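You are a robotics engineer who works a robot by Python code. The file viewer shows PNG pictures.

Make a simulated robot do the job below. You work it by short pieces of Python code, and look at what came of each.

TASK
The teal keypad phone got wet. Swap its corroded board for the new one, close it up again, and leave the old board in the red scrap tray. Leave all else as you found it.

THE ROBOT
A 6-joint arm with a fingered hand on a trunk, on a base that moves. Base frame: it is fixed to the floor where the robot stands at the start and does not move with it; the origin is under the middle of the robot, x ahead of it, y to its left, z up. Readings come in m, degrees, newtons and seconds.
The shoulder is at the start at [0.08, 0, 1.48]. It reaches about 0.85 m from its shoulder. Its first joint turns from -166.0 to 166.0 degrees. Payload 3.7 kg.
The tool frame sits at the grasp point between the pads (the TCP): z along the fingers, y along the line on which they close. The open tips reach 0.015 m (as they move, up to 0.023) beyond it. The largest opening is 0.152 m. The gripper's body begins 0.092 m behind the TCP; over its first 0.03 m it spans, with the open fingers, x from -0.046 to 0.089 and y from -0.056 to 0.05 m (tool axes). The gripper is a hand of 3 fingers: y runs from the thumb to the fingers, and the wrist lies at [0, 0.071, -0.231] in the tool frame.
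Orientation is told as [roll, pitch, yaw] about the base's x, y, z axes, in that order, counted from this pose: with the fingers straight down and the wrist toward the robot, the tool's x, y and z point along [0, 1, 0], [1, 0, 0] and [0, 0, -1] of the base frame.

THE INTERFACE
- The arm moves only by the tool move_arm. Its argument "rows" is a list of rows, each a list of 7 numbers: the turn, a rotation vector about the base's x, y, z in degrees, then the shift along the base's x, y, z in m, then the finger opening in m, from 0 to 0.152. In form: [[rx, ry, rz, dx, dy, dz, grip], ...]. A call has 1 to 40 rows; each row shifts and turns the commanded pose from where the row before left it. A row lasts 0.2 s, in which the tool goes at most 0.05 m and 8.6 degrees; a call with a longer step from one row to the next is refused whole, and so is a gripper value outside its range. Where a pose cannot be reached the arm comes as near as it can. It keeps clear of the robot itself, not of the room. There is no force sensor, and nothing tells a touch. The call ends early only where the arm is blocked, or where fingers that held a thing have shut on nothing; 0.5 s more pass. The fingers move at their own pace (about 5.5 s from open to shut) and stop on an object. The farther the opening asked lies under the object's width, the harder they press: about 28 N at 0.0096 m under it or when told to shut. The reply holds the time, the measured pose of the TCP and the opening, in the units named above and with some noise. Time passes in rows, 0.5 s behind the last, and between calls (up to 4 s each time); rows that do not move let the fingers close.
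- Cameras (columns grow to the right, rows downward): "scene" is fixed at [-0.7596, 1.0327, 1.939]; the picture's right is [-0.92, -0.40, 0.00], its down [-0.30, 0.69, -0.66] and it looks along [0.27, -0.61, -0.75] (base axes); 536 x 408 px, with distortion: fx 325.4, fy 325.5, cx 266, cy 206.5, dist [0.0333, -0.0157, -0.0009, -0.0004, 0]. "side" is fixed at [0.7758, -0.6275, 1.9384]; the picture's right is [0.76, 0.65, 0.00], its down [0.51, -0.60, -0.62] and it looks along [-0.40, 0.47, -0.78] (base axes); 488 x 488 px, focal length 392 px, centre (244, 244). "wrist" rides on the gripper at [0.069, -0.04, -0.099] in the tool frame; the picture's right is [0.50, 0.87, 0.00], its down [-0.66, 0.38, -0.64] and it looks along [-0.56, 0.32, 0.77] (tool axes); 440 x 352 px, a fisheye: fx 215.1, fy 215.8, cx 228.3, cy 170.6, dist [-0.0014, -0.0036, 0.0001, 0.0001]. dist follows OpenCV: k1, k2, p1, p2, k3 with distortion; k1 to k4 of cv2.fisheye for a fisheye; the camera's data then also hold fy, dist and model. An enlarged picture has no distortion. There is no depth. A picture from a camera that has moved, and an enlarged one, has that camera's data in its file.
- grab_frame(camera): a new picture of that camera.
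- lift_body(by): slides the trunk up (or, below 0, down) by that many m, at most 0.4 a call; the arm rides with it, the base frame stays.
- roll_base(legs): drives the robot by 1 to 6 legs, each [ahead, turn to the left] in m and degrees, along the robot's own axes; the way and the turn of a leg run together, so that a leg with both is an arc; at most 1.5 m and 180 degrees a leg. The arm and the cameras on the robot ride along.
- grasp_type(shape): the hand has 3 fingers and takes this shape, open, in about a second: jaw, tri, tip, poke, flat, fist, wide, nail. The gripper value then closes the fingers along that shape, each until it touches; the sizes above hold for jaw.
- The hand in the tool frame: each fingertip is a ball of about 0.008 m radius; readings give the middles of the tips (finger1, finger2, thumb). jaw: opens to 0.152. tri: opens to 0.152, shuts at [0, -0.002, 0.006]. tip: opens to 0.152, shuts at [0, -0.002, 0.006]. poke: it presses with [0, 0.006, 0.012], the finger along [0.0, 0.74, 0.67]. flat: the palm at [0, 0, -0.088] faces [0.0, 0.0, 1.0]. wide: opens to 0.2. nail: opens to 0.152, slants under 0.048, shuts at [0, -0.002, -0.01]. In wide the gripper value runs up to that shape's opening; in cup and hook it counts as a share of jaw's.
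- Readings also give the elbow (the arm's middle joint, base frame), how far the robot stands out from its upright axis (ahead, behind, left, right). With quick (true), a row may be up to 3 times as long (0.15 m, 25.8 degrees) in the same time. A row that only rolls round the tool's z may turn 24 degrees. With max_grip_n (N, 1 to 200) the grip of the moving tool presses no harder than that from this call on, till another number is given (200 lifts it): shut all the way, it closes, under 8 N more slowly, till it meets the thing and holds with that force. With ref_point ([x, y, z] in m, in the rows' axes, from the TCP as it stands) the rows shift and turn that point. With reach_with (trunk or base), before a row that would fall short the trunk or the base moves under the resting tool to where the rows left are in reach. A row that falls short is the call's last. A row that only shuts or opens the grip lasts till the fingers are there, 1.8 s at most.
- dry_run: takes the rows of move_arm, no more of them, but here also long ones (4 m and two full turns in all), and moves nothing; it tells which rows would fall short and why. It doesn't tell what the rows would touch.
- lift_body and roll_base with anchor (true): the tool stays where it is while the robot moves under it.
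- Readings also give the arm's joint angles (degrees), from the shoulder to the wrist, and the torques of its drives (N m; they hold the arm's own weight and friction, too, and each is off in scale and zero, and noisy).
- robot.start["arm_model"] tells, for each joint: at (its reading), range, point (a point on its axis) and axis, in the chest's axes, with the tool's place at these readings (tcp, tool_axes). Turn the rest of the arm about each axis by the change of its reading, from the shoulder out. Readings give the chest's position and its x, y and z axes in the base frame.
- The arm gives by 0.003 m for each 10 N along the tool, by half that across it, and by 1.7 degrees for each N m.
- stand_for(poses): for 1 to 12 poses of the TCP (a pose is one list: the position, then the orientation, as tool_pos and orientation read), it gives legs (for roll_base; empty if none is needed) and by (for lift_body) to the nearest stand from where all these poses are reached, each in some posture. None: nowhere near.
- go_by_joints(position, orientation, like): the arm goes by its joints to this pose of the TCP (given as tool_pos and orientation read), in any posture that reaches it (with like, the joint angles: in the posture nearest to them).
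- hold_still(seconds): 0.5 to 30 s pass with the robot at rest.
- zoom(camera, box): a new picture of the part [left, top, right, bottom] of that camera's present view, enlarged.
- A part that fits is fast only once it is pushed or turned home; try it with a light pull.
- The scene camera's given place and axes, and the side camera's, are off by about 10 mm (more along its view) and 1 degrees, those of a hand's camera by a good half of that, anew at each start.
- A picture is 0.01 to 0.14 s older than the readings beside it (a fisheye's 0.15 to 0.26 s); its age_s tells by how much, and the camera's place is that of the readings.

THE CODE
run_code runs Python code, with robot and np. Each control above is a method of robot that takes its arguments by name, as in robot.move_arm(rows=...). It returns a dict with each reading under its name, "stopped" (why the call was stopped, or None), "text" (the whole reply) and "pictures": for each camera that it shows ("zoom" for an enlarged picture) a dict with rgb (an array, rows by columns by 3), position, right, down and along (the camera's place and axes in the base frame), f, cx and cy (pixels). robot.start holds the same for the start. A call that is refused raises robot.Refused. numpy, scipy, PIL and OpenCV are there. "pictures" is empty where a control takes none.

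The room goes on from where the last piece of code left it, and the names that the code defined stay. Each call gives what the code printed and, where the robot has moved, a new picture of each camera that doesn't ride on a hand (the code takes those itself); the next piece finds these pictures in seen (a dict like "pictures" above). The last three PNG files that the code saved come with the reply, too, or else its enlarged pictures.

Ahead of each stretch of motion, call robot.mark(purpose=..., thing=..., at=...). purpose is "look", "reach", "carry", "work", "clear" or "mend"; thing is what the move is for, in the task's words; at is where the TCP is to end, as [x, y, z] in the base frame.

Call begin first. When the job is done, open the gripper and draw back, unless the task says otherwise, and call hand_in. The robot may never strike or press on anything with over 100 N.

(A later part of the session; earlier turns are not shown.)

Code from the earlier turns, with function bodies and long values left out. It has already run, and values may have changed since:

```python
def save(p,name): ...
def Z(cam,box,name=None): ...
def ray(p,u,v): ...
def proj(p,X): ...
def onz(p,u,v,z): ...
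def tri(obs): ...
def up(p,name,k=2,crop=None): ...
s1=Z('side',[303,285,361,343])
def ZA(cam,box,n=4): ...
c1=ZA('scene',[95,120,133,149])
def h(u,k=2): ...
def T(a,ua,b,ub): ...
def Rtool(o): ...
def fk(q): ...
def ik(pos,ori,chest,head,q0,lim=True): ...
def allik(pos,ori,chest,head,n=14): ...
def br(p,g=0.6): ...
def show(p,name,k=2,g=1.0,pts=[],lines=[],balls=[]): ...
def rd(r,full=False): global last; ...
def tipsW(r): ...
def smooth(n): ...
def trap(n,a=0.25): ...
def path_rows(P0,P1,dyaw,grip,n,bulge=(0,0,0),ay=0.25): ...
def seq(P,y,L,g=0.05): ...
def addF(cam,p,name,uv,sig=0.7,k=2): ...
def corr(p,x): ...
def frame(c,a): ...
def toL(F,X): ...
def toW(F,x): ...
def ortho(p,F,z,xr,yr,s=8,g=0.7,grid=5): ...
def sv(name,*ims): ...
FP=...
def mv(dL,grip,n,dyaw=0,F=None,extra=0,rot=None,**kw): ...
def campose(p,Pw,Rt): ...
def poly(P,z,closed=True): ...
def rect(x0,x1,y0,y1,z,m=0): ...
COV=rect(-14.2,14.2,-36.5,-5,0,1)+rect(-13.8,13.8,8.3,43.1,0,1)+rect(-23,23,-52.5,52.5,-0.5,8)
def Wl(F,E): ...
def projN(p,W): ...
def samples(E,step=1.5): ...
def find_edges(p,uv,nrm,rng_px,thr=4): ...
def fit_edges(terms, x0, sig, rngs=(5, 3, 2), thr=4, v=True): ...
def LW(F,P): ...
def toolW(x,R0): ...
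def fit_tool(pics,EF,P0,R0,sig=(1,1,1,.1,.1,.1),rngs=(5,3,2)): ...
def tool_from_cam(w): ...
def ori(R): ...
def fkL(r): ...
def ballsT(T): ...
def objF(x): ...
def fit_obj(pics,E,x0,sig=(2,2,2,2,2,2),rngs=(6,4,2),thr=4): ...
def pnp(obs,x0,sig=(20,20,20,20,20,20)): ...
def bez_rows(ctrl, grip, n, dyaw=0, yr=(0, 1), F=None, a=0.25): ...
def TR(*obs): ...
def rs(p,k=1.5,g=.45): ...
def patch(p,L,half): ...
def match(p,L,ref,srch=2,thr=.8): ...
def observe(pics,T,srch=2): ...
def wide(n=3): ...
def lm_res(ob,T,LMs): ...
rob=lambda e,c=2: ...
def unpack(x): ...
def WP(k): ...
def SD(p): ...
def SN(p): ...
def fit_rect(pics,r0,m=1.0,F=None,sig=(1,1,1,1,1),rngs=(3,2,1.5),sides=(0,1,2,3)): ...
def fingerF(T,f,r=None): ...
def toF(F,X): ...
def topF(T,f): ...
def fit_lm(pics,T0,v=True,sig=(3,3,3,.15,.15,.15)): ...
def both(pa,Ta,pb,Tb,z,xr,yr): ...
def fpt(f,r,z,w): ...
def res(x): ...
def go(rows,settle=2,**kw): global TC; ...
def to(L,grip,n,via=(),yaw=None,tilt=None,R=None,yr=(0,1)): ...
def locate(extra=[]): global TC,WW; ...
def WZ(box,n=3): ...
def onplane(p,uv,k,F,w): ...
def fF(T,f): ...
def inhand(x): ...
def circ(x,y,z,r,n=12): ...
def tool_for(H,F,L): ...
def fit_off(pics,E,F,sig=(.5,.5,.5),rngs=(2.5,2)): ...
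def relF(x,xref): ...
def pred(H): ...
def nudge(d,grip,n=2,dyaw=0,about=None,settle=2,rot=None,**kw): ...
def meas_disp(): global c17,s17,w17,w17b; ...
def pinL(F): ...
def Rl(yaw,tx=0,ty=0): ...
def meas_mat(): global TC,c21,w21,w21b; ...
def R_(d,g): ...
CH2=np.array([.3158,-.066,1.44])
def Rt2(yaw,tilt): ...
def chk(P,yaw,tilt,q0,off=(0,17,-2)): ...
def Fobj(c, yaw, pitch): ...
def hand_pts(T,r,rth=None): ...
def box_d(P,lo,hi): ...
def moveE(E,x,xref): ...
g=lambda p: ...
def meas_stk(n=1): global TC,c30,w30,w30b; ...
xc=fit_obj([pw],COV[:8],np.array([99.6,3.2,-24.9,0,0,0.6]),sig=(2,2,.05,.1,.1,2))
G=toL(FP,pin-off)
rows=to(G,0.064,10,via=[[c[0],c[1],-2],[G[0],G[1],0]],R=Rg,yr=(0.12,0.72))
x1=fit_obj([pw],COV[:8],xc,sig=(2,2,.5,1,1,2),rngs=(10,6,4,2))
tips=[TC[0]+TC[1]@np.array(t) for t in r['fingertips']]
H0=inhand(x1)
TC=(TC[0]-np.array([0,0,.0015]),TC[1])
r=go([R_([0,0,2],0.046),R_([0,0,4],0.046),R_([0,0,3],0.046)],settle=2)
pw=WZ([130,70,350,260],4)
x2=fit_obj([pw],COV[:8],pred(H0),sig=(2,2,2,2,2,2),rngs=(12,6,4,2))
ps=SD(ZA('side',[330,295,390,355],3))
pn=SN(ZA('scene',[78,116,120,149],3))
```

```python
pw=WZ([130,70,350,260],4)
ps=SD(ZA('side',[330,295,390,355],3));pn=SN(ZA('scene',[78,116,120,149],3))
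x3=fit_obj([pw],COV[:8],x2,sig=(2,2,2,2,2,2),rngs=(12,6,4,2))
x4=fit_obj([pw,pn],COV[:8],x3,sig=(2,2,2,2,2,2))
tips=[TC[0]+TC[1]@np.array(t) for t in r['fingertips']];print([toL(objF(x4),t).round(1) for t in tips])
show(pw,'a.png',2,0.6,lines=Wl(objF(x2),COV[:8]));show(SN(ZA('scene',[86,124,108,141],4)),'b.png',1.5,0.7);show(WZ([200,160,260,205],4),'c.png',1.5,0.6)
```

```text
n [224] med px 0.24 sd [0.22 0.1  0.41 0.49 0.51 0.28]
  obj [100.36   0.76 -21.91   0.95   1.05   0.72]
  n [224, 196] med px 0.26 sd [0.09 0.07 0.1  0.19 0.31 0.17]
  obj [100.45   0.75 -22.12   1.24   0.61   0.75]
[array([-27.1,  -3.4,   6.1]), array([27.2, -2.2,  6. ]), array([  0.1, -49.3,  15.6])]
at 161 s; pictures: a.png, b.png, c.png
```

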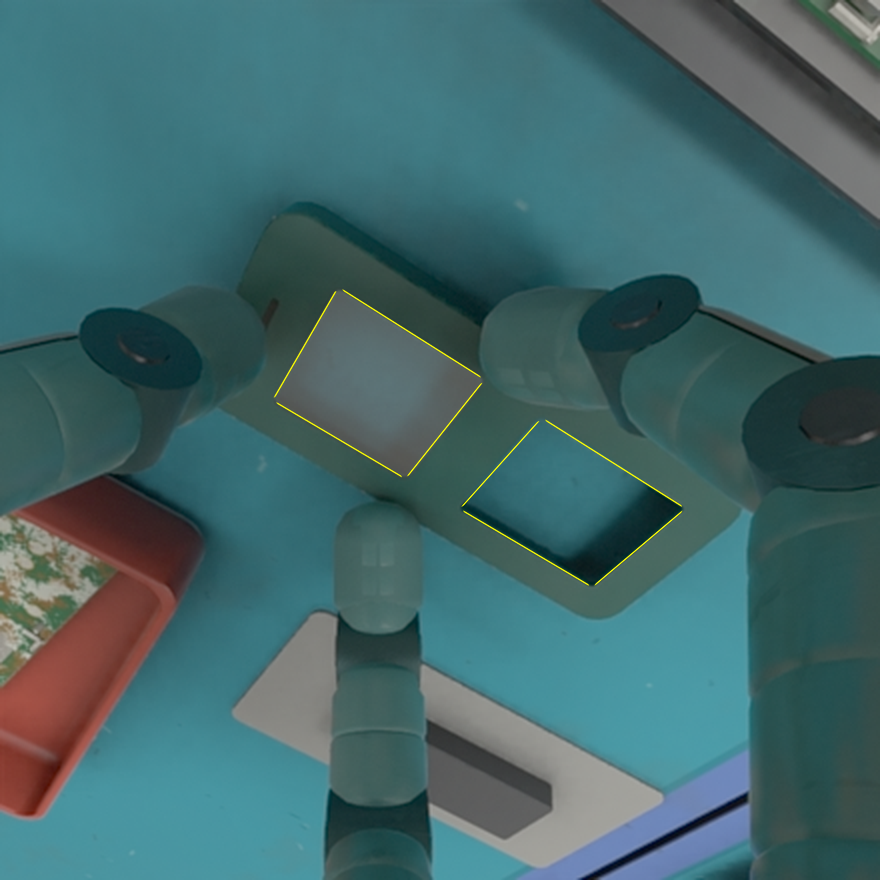

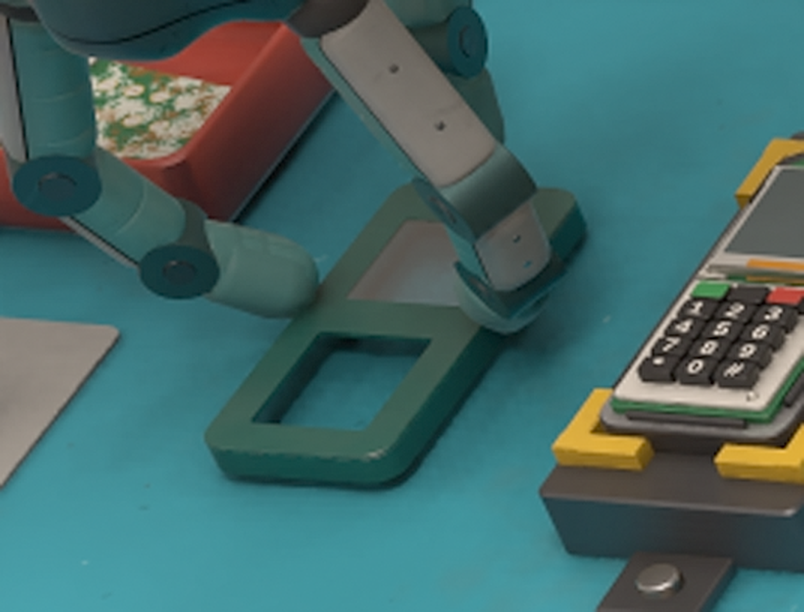

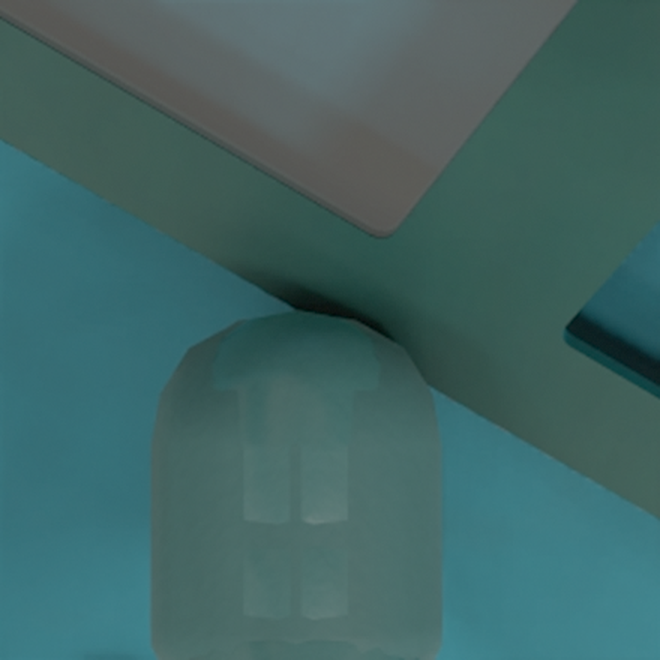

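```python
H1=inhand(x4)
r=go([R_([0,0,0],0.040)],settle=4,max_grip_n=5)
locate()
pw=WZ([130,70,350,260],4);print(pred(H1))
ps=SD(ZA('side',[330,295,390,355],3));pn=SN(ZA('scene',[78,116,120,149],3))
x3=fit_obj([pw],COV[:8],pred(H1),sig=(2,2,2,2,2,2),rngs=(12,6,4,2))
x5=fit_obj([pw,pn],COV[:8],x3,sig=(2,2,2,2,2,2))
tips=[TC[0]+TC[1]@np.array(t) for t in r['fingertips']];print([toL(objF(x5),t).round(1) for t in tips])
show(pw,'a.png',2,0.6,lines=Wl(objF(pred(H1)),COV[:8]));show(SN(ZA('scene',[86,124,108,141],4)),'b.png',1.5,0.7);show(WZ([200,160,260,205],4),'c.png',1.5,0.6)
```

```text
t 167.3 pos [0.695, 0.0061, 0.8468] [0.4, 10.7, 107.1] grip 0.0442 tips [[0.0267, 0.0153, 0.006], [-0.0265, 0.0148, 0.0058], [0.0008, -0.0254, 0.0051]] 
 q [-61.8, 8.9, 0.0, 78.2, -48.1, -104.2, -74.5] tq [0.27, 7.61, 0.28, 3.55, -0.63, -0.17, -0.09] chest [0.3147, -0.0662, 1.4401]
  lm 13 tool [100.43 -16.83  -7.32  -0.    -0.01  -0.01] d [ 0.09  0.05 -0.07] ori [  0.29  10.43 106.95] cost 2.8 sd [0.05 0.06 0.08 0.04 0.05 0.02]
[100.546    0.8047 -22.1895   1.2343   0.5931   0.741 ]
  n [221] med px 0.22 sd [0.23 0.12 0.44 0.54 0.55 0.29]
  obj [ 99.49   0.73 -21.66   3.35  -0.22  -0.39]
  n [221, 195] med px 0.25 sd [0.08 0.08 0.1  0.19 0.29 0.16]
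  obj [ 99.66   0.82 -21.98   3.61  -0.22  -0.29]
[array([-26.1,  -3.7,   6.5]), array([27.1, -3.4,  6.3]), array([  0.5, -42.6,  17. ])]
at 167 s; pictures: scene, side, a.png, b.png, c.png
```

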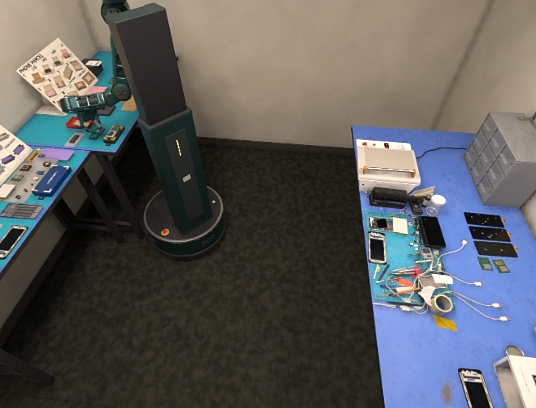

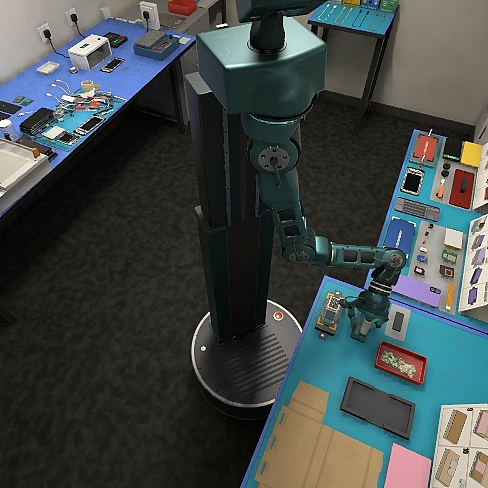

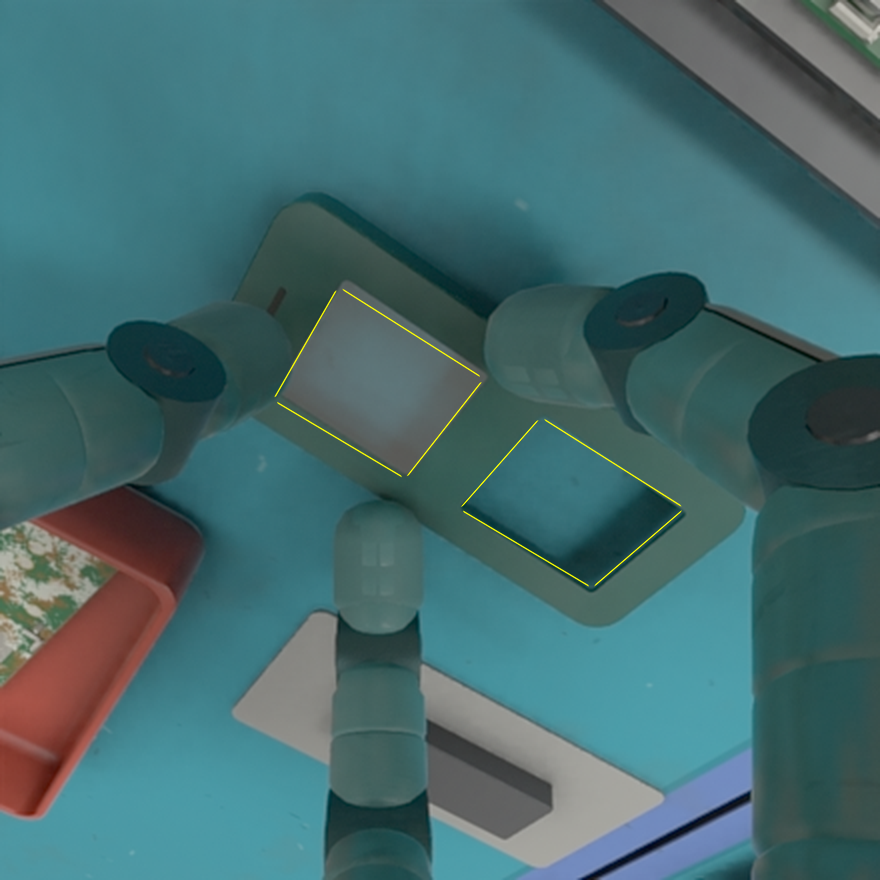

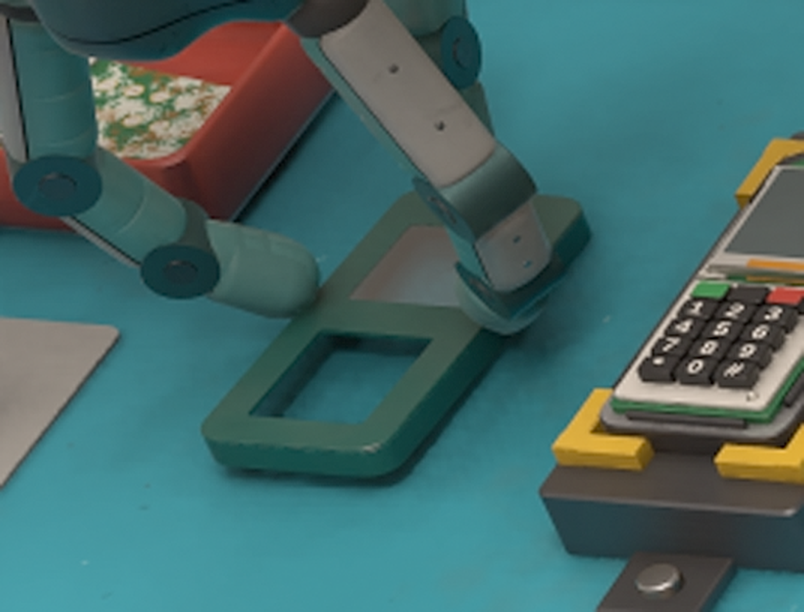

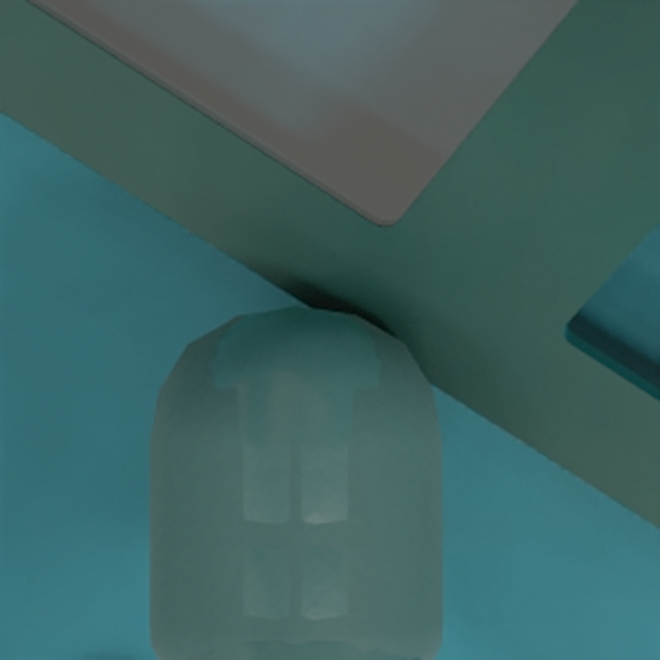

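```python
H2=inhand(x5)
r=go([R_([0,0,2],0.040),R_([0,0,3],0.040),R_([0,0,2],0.040)],settle=2)
def meas(H,pbox=[78,116,120,149],sbox=None):
    global pw,pn,ps
    locate()
    pw=WZ([130,70,350,260],4);print('pred',pred(H).round(2))
    pn=SN(ZA('scene',pbox,3));pics=[pw,pn]
    if sbox: ps=SD(ZA('side',sbox,3))
    xa=fit_obj([pw],COV[:8],pred(H),sig=(2,2,2,3,2,2),rngs=(12,6,4,2))
    xb=fit_obj(pics,COV[:8],xa,sig=(2,2,2,2,2,2))
    tips=[TC[0]+TC[1]@np.array(t) for t in last['fingertips']];print([toL(objF(xb),t).round(1) for t in tips])
    return xb
x6=meas(H2)
show(pw,'a.png',2,0.6,lines=Wl(objF(pred(H2)),COV[:8]));show(SN(ZA('scene',[86,124,108,141],4)),'b.png',1.5,0.7);show(SD(ZA('side',[340,310,380,350],3)),'c.png',1.5,0.6)
```

```text
t 168.4 pos [0.6953, 0.0072, 0.8528] [0.4, 10.7, 107.1] grip 0.0442 tips [[0.0267, 0.0153, 0.006], [-0.0265, 0.0148, 0.0058], [0.0008, -0.0254, 0.0051]] 
 q [-61.8, 8.7, 0.0, 80.0, -48.4, -105.3, -75.7] tq [0.2, 8.01, 0.37, 3.35, -0.61, -0.15, -0.09] chest [0.3147, -0.0662, 1.4401]
  lm 13 tool [100.77 -16.68  -0.45   0.01  -0.04   0.02] d [ 0.35  0.15 -0.13] ori [  0.25  10.42 106.96] cost 2.9 sd [0.05 0.06 0.08 0.04 0.04 0.02]
pred [100.01   0.97 -15.11   3.62  -0.26  -0.27]
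  n [220] med px 0.24 sd [0.22 0.12 0.4  0.54 0.63 0.29]
  obj [100.2    0.84 -15.59   3.79  -0.47  -0.43]
  n [220, 194] med px 0.29 sd [0.09 0.07 0.11 0.21 0.31 0.18]
  obj [ 99.95   0.76 -15.35   3.8    1.24  -0.17]
[array([-26.2,  -3.4,   6. ]), array([27. , -3.1,  7.2]), array([  0.1, -42.3,  17.3])]
at 168 s; pictures: scene, side, a.png, b.png, c.png
```

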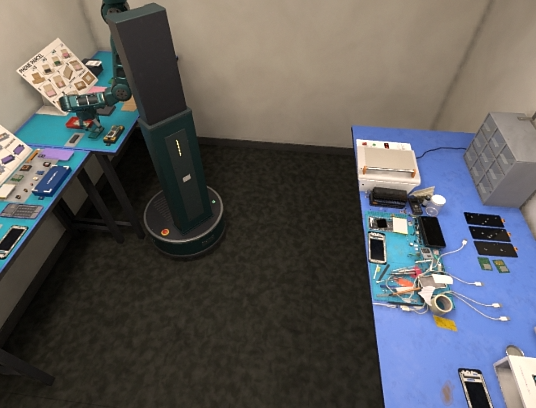

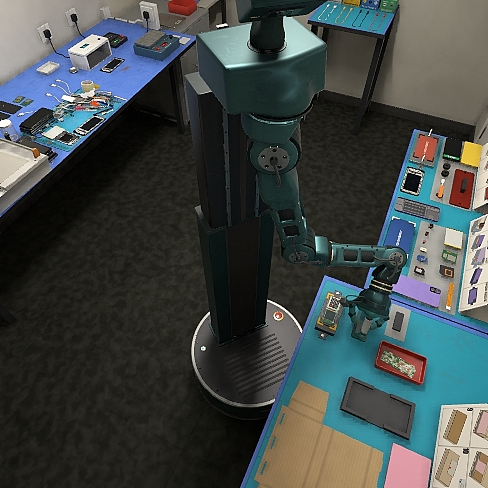

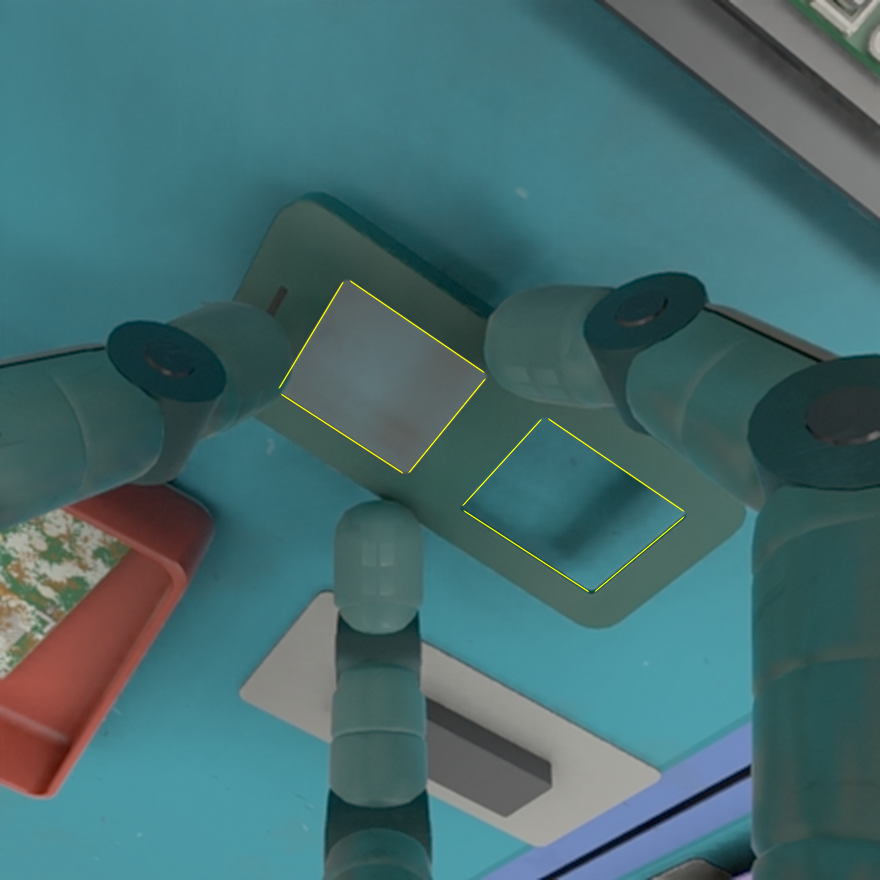

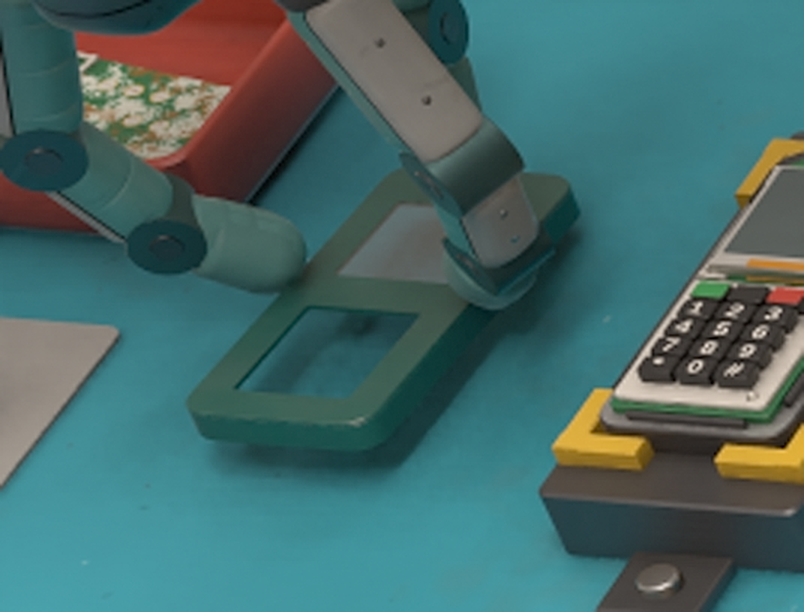

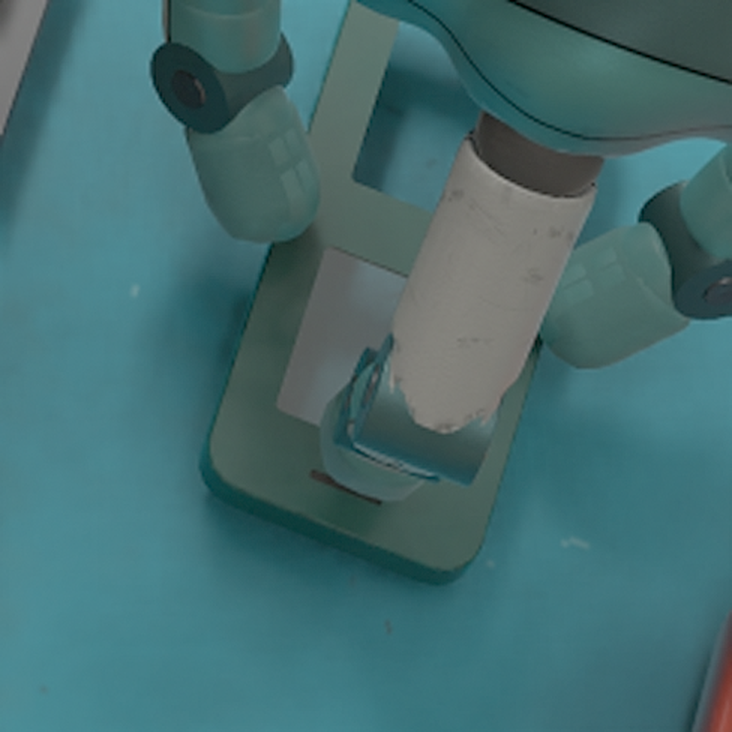

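```python
x6m=np.array([100.05,0.8,-15.45,3.8,0.2,-0.3]);H3=inhand(x6m)
xt=np.array([0.3,0.0,0,0,0,-0.15]);FT=objF(xt)
q0=last['joint angles']
for ch in (1.44,1.48):
    for h in (0,10,14,20):
        L,R=tool_for(H3,FT,[0,0,h]);q,e=ik(toW(FP,L),ori(R),np.array([CH2[0],CH2[1],ch]),-23.85,q0)
        print(ch,h,L.round(1),ori(R).round(1),q.round(1),round(e,2))
```

```text
1.44 0 [  1.  -16.4  16.1] [  0.1  14.2 107.1] [ -71.6   -7.2    0.    99.9  -50.4 -115.   -73.2] 6.6
1.44 10 [  1.  -16.4  26.1] [  0.1  14.2 107.1] [ -71.    -7.9    0.   102.6  -50.9 -115.   -75.3] 10.75
1.44 14 [  1.  -16.4  30.1] [  0.1  14.2 107.1] [ -70.8   -8.1    0.   103.7  -51.1 -115.   -76.2] 12.39
1.44 20 [  1.  -16.4  36.1] [  0.1  14.2 107.1] [ -70.4   -8.5    0.   105.3  -51.4 -115.   -77.4] 14.81
1.48 0 [  1.  -16.4  16.1] [  0.1  14.2 107.1] [ -72.6   -5.3    0.    89.5  -47.8 -111.4  -65.4] 0.0
1.48 10 [  1.  -16.4  26.1] [  0.1  14.2 107.1] [ -72.6   -5.7    0.    92.1  -48.5 -112.9  -67.2] 0.0
1.48 14 [  1.  -16.4  30.1] [  0.1  14.2 107.1] [ -72.6   -5.8    0.    93.1  -48.8 -113.5  -68. ] 0.0
1.48 20 [  1.  -16.4  36.1] [  0.1  14.2 107.1] [ -72.6   -6.     0.    94.6  -49.2 -114.3  -69. ] 0.0
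at 168 s; pictures: none, as the robot has not moved
```

```python
z0=last['tool_pos'][2]
r=robot.lift_body(by=0.04);rd(r,True)
TC=(TC[0]+np.array([0,0,r['tool_pos'][2]-z0]),TC[1])
x7=meas(H3,pbox=[76,112,118,145])
L,R=tool_for(inhand(x7),FT,[0,0,13]);print(L,ori(R))
show(pw,'a.png',2,0.6,lines=Wl(objF(pred(H3)),COV[:8]));show(pn,'b.png',1.5,0.7,lines=Wl(objF(x7),COV[:8]))
```

```text
clock: 169.5
tool_pos: [0.6948, 0.0071, 0.8925]
orientation: [0.3, 10.5, 107.0]
grip_width: 0.0442
shape: jaw
fingertips: [[0.0267, 0.0153, 0.006], [-0.0265, 0.0148, 0.0058], [0.0008, -0.0254, 0.0051]]
joint angles: [-61.8, 8.6, 0.0, 80.1, -48.4, -105.3, -75.7]
joint torques: [0.39, 7.22, 0.39, 4.03, -0.66, -0.23, -0.17]
elbow: [0.4573, -0.048, 1.1479]
trunk travel left (down, up): [-0.84, 0.0]
robot x, y, heading: [0.316, -0.0658, -23.8]
stands out: [0.366, 0.268, 0.365, 0.304]
chest position: [0.3175, -0.0673, 1.4788]
chest axes: [[0.914, -0.4058, -0.0002], [0.4058, 0.914, -0.0002], [0.0002, 0.0001, 1.0]]
  lm 12 tool [100.12 -16.63  39.54  -0.     0.01  -0.04] d [-0.66  0.05  0.29] ori [  0.25  10.42 106.92] cost 0.8 sd [0.07 0.11 0.12 0.06 0.05 0.02]
pred [99.4   0.85 24.54  3.8   0.2  -0.34]
  n [220] med px 0.01 sd [0.22 0.12 0.42 0.54 0.52 0.29]
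  obj [99.37  0.92 24.53  3.53  0.33 -0.35]
  n [221, 190] med px 0.25 sd [0.09 0.07 0.1  0.19 0.31 0.17]
  obj [99.49  0.91 24.39  3.98  0.14 -0.21]
[array([-26.2,  -3.5,   6.8]), array([27. , -3.2,  7. ]), array([  0.2, -42.3,  17.7])]
[  0.9109 -16.4532  29.328 ] [  0.162   14.4047 106.9624]
at 170 s; pictures: scene, side, a.png, b.png
```

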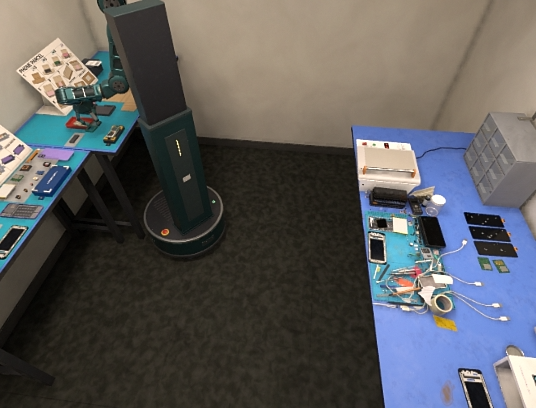

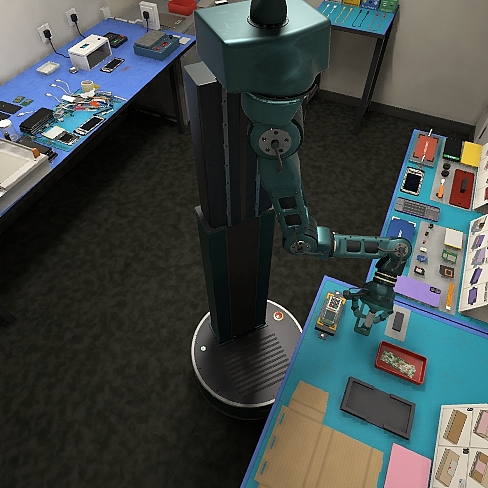

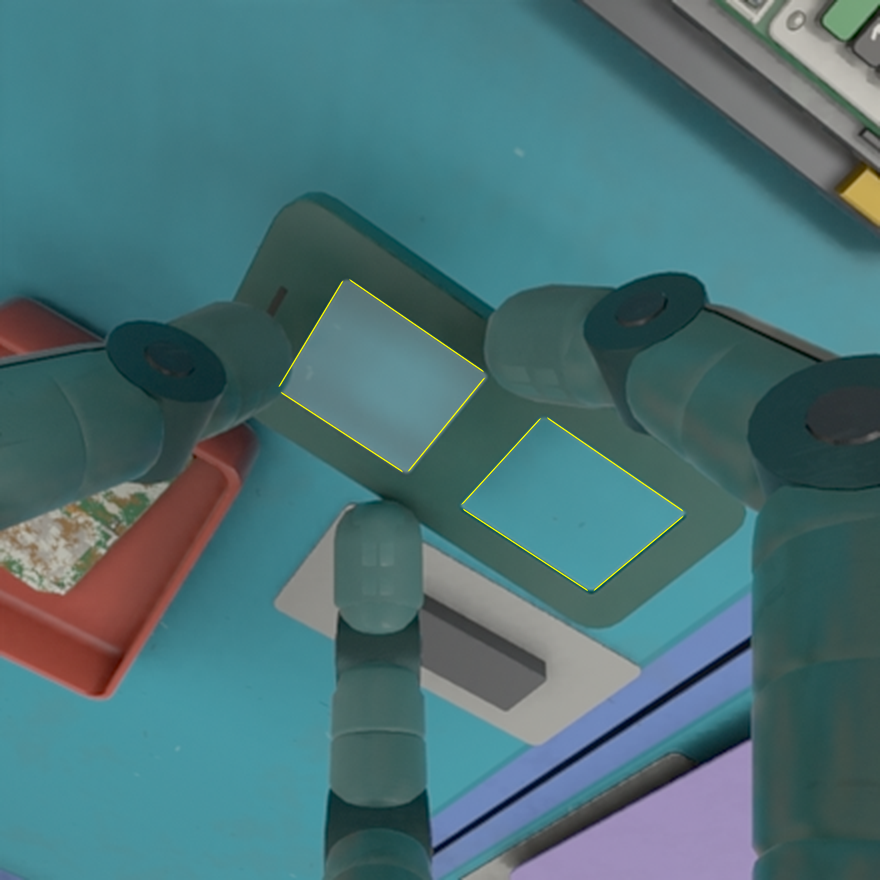

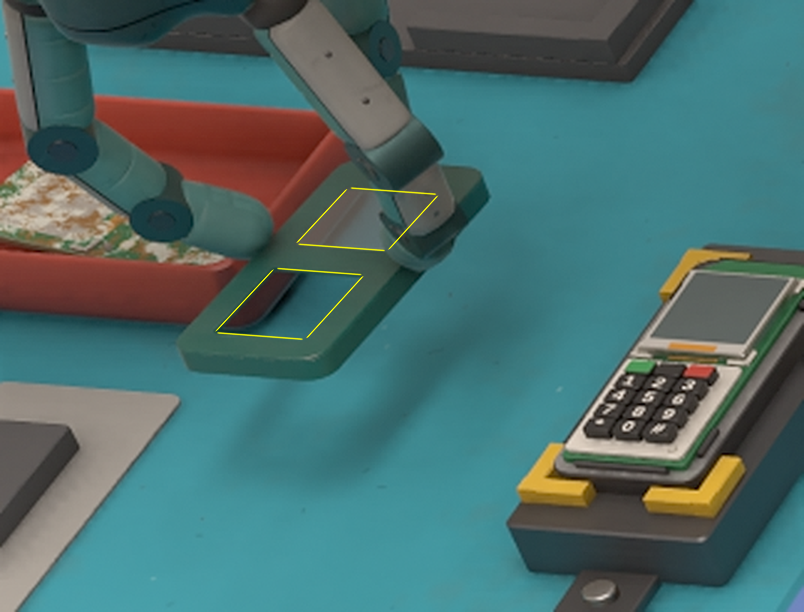

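```python
H4=inhand(x7)
L,R=tool_for(H4,FT,[0,0,12])
rows=to(L,0.040,11,via=[[L[0]+8,L[1],37]],R=R,yr=(0,0.7))
d=robot.dry_run(rows=rows);print(d['text'])
if 'every row is in reach' in d['text']:
    r=go(rows)
    x8=meas(H4,pbox=[95,118,133,149],sbox=[303,283,361,343])
    show(pw,'a.png',2,0.6,lines=Wl(objF(x8),COV[:8]));show(pn,'b.png',1.5,0.7,lines=Wl(objF(x8),COV[:8]));show(ps,'c.png',1.5,0.7,lines=Wl(objF(x8),COV[:8]))
```

```text
every row is in reach
fingertips at the last pose, as now bent (base frame): [[0.571, -0.017, 0.873], [0.62, -0.001, 0.873], [0.607, -0.047, 0.884]]
t 172.2 pos [0.5989, -0.0202, 0.8799] [0.5, 14.8, 107.2] grip 0.0442 tips [[0.0267, 0.0153, 0.006], [-0.0265, 0.0148, 0.0058], [0.0008, -0.0254, 0.0051]] 
 q [-73.0, -4.8, 0.0, 91.5, -49.0, -113.7, -67.7] tq [0.52, 3.93, 0.26, 3.48, -0.56, -0.24, -0.16] chest [0.3172, -0.0673, 1.4788]
  lm 17 tool [  2.67 -15.65  28.76  -0.19   0.13  -0.01] d [1.76 0.81 0.43] ori [  0.3   14.59 106.98] cost 2.6 sd [0.08 0.08 0.1  0.04 0.07 0.02]
pred [ 2.02  0.75 12.37 -0.19  0.13 -0.16]
  n [210] med px 0.02 sd [0.24 0.1  0.46 0.5  0.55 0.28]
  obj [ 1.57  0.82 13.24 -1.16  1.3  -0.67]
  n [218, 166] med px 0.38 sd [0.09 0.08 0.11 0.2  0.34 0.18]
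  obj [ 2.15  0.85 12.   -0.06  0.93 -0.04]
[array([-26.5,  -3.5,   6.8]), array([26.7, -3.4,  7.7]), array([ -0.3, -42.4,  18.2])]
at 172 s; pictures: scene, side, a.png, b.png, c.png
```

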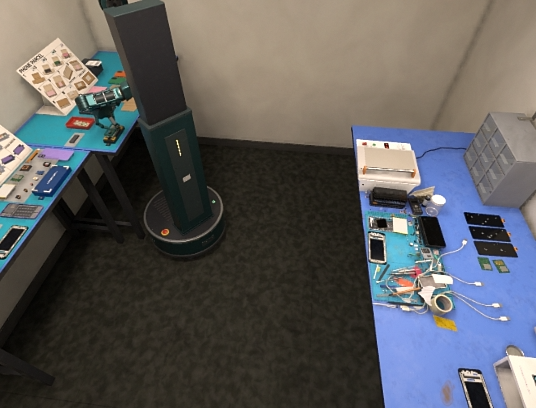

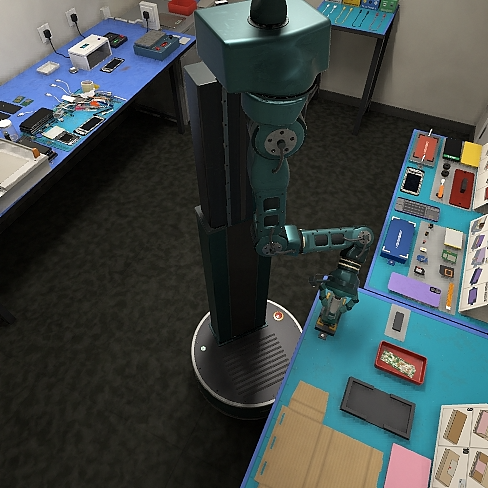

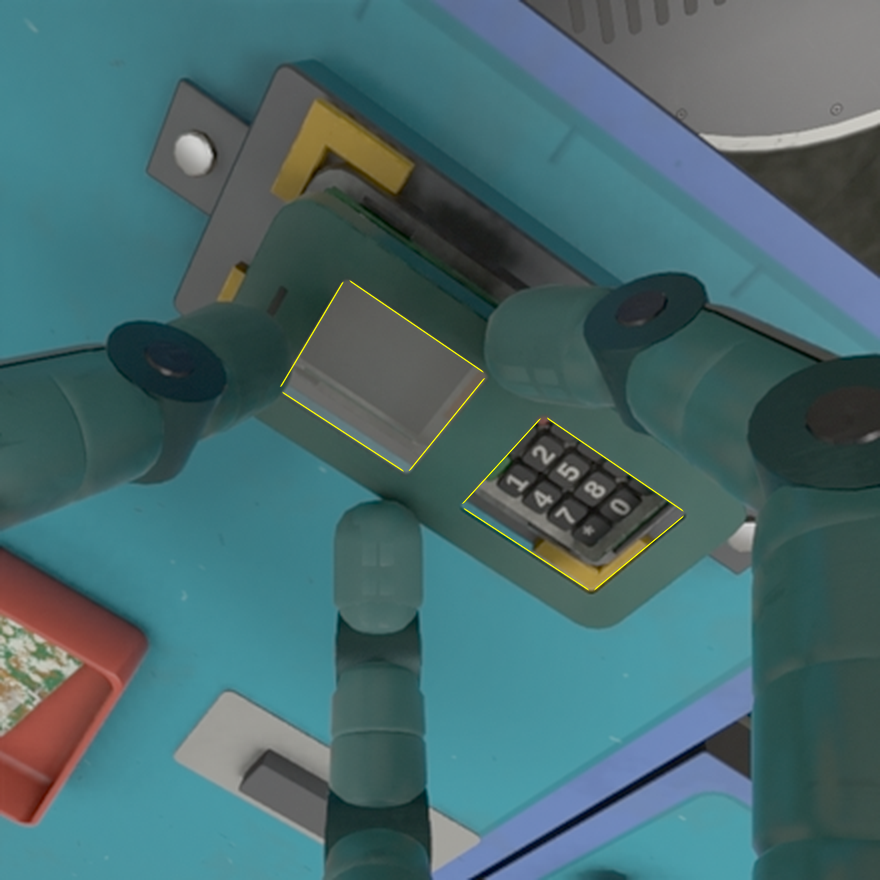

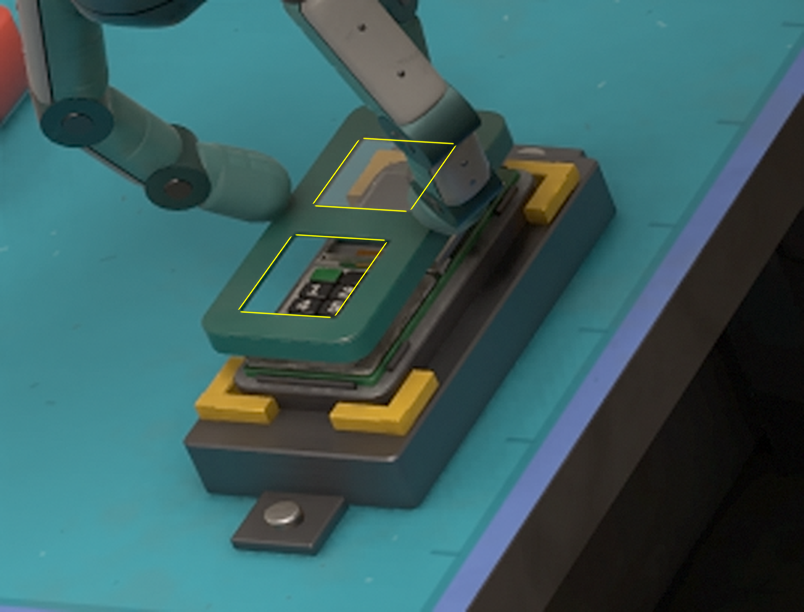

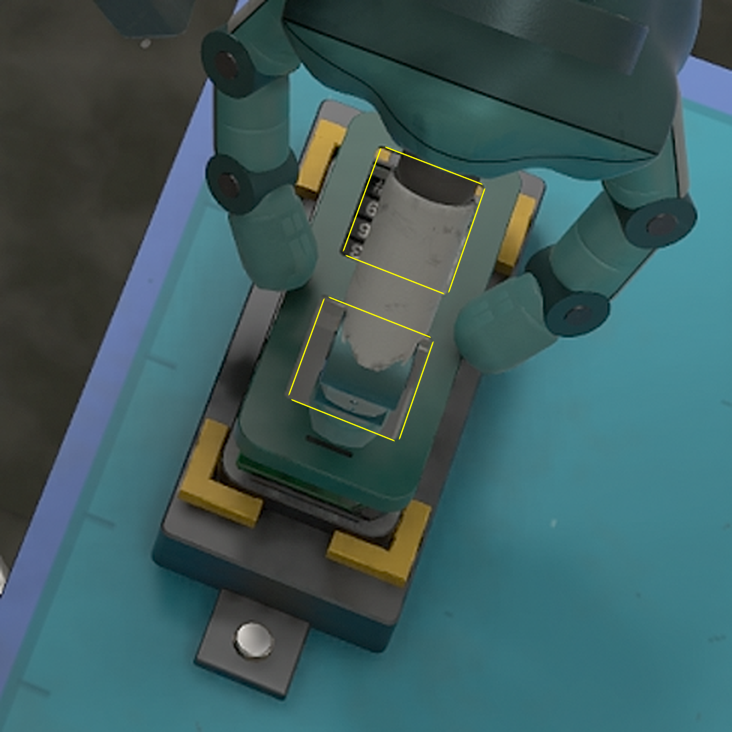

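```python
xe=np.array([2.05,0.8,12.25,-0.12,0.3,-0.1]);H5=inhand(xe)
d=np.array([0.3,0.0,6.0])-xe[:3]
r=go([R_([d[0]*.6,d[1]*.6,d[2]*.25],0.04),R_([d[0]*.4,d[1]*.4,d[2]*.45],0.04),R_([0,0,d[2]*.3],0.04)])
x9=meas(H5,pbox=[95,120,133,149],sbox=[303,285,361,343])
x9b=fit_obj([pw,pn,ps],COV[:8],x9)
show(pw,'a.png',2,0.6,lines=Wl(objF(x9),COV[:8]));show(pn,'b.png',1.5,0.7,lines=Wl(objF(x9),COV[:8]));show(ps,'c.png',1.5,0.7,lines=Wl(objF(x9),COV[:8]))
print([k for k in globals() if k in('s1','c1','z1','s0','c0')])
print(fit_obj([SD(s1) if 'corr' not in s1 else s1,SN(c1)],COV[:8],np.zeros(6)))
```

```text
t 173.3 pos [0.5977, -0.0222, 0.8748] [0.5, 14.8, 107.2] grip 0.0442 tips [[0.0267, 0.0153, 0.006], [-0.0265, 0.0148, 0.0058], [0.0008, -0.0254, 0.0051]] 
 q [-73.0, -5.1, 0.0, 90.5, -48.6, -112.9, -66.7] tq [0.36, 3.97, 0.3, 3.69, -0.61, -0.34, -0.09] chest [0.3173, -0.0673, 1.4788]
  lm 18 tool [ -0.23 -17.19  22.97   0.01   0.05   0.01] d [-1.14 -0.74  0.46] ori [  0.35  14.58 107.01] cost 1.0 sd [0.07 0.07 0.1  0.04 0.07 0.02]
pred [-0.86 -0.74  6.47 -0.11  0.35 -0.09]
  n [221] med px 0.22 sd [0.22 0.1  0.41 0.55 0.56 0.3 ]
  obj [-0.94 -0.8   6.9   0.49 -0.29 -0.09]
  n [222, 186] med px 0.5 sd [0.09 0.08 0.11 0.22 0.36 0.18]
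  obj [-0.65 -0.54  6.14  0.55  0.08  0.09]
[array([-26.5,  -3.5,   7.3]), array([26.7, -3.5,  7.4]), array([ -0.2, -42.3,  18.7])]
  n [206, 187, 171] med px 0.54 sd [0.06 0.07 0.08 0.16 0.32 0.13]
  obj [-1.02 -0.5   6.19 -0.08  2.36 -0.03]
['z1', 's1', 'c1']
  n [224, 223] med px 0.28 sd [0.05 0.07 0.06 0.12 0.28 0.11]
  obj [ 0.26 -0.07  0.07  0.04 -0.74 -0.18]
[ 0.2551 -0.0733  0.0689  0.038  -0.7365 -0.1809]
at 173 s; pictures: scene, side, a.png, b.png, c.png
```

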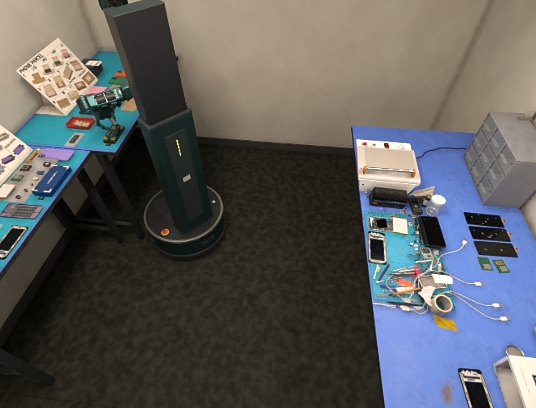

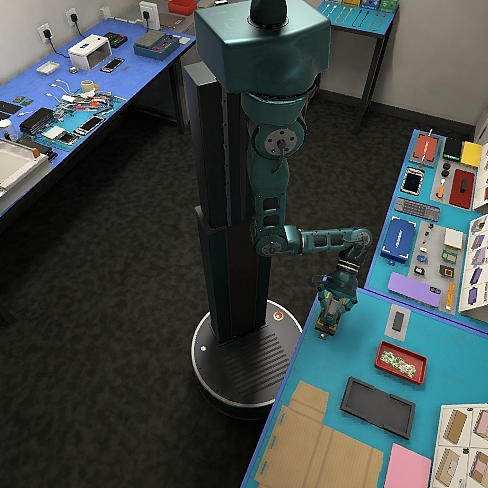

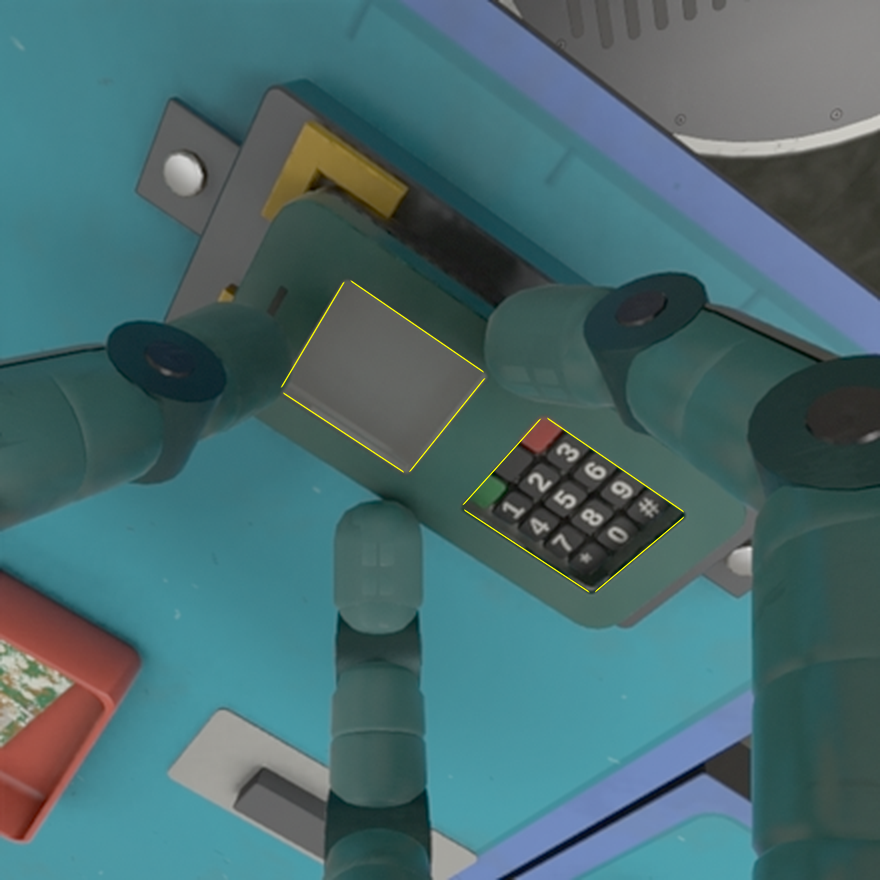

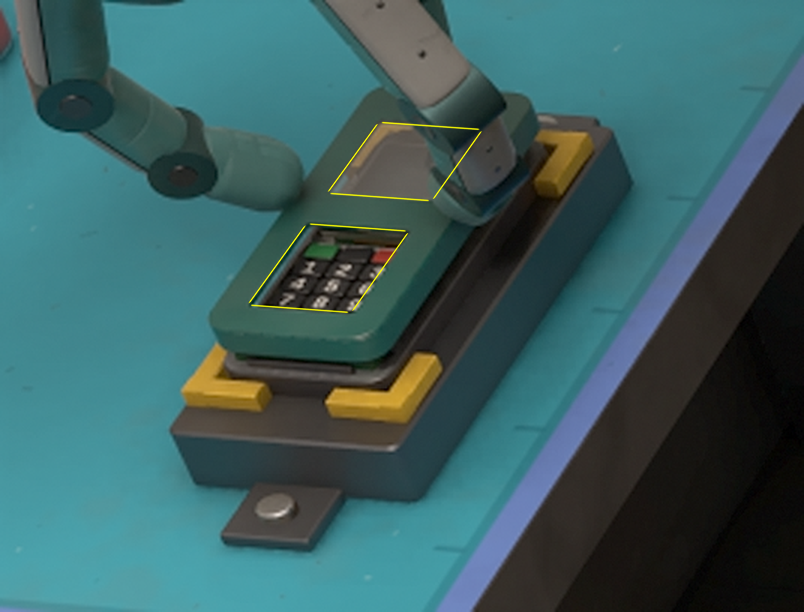

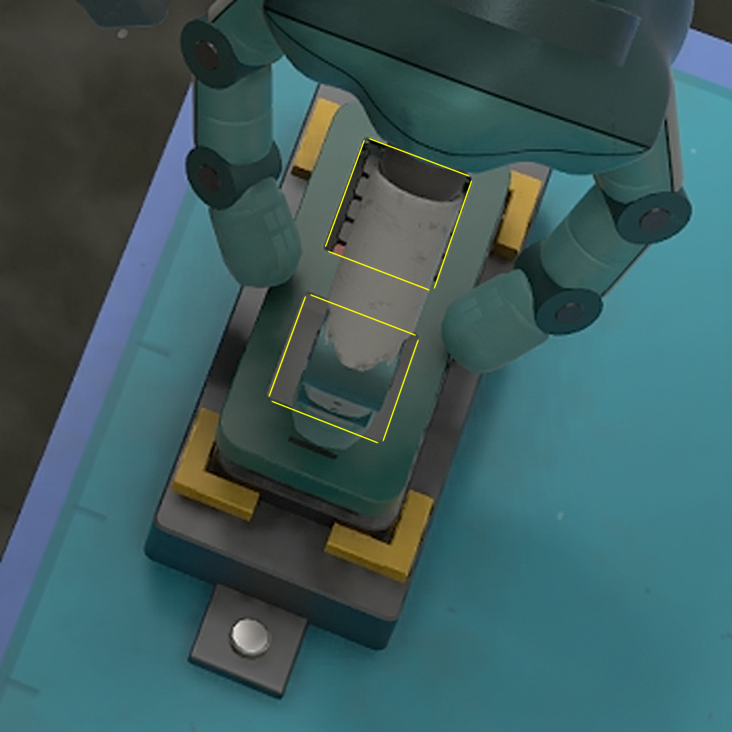

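```python
xe=np.array([-0.8,-0.62,6.3,0.1,0.3,-0.05]);H6=inhand(xe)
r=go([R_([0.6,0.35,-0.9],0.04),R_([0.3,0.15,-1.5],0.04)])
x9=meas(H6,pbox=[95,120,133,149],sbox=[303,285,361,343])
show(pw,'a.png',2,0.6,lines=Wl(objF(pred(H6)),COV[:8]));show(pn,'b.png',1.5,0.7);show(ps,'c.png',1.5,0.7)
```

```text
t 174.2 pos [0.5971, -0.0221, 0.8731] [0.5, 14.8, 107.2] grip 0.0442 tips [[0.0267, 0.0153, 0.006], [-0.0265, 0.0148, 0.0058], [0.0008, -0.0254, 0.0051]] 
 q [-73.0, -4.9, 0.0, 89.7, -48.4, -112.5, -66.2] tq [0.14, 3.4, 0.35, 3.64, -0.63, -0.29, -0.13] chest [0.3171, -0.0674, 1.4788]
  lm 18 tool [  0.48 -16.84  19.76   0.01   0.01  -0.04] d [-0.19 -0.15 -0.81] ori [  0.35  14.57 106.97] cost 0.9 sd [0.07 0.07 0.09 0.04 0.06 0.02]
pred [-0.08 -0.27  3.09  0.11  0.31 -0.09]
  n [220] med px 0.24 sd [0.23 0.1  0.43 0.56 0.56 0.3 ]
  obj [-0.3  -0.4   3.86  0.17 -0.23 -0.22]
  n [221, 184] med px 0.33 sd [0.08 0.07 0.1  0.19 0.32 0.16]
  obj [-0.17 -0.33  3.51  0.26 -0.05 -0.13]
[array([-26.2,  -3.5,   6.8]), array([27. , -3.3,  6.7]), array([  0.2, -42.3,  17.9])]
at 174 s; pictures: scene, side, a.png, b.png, c.png
```

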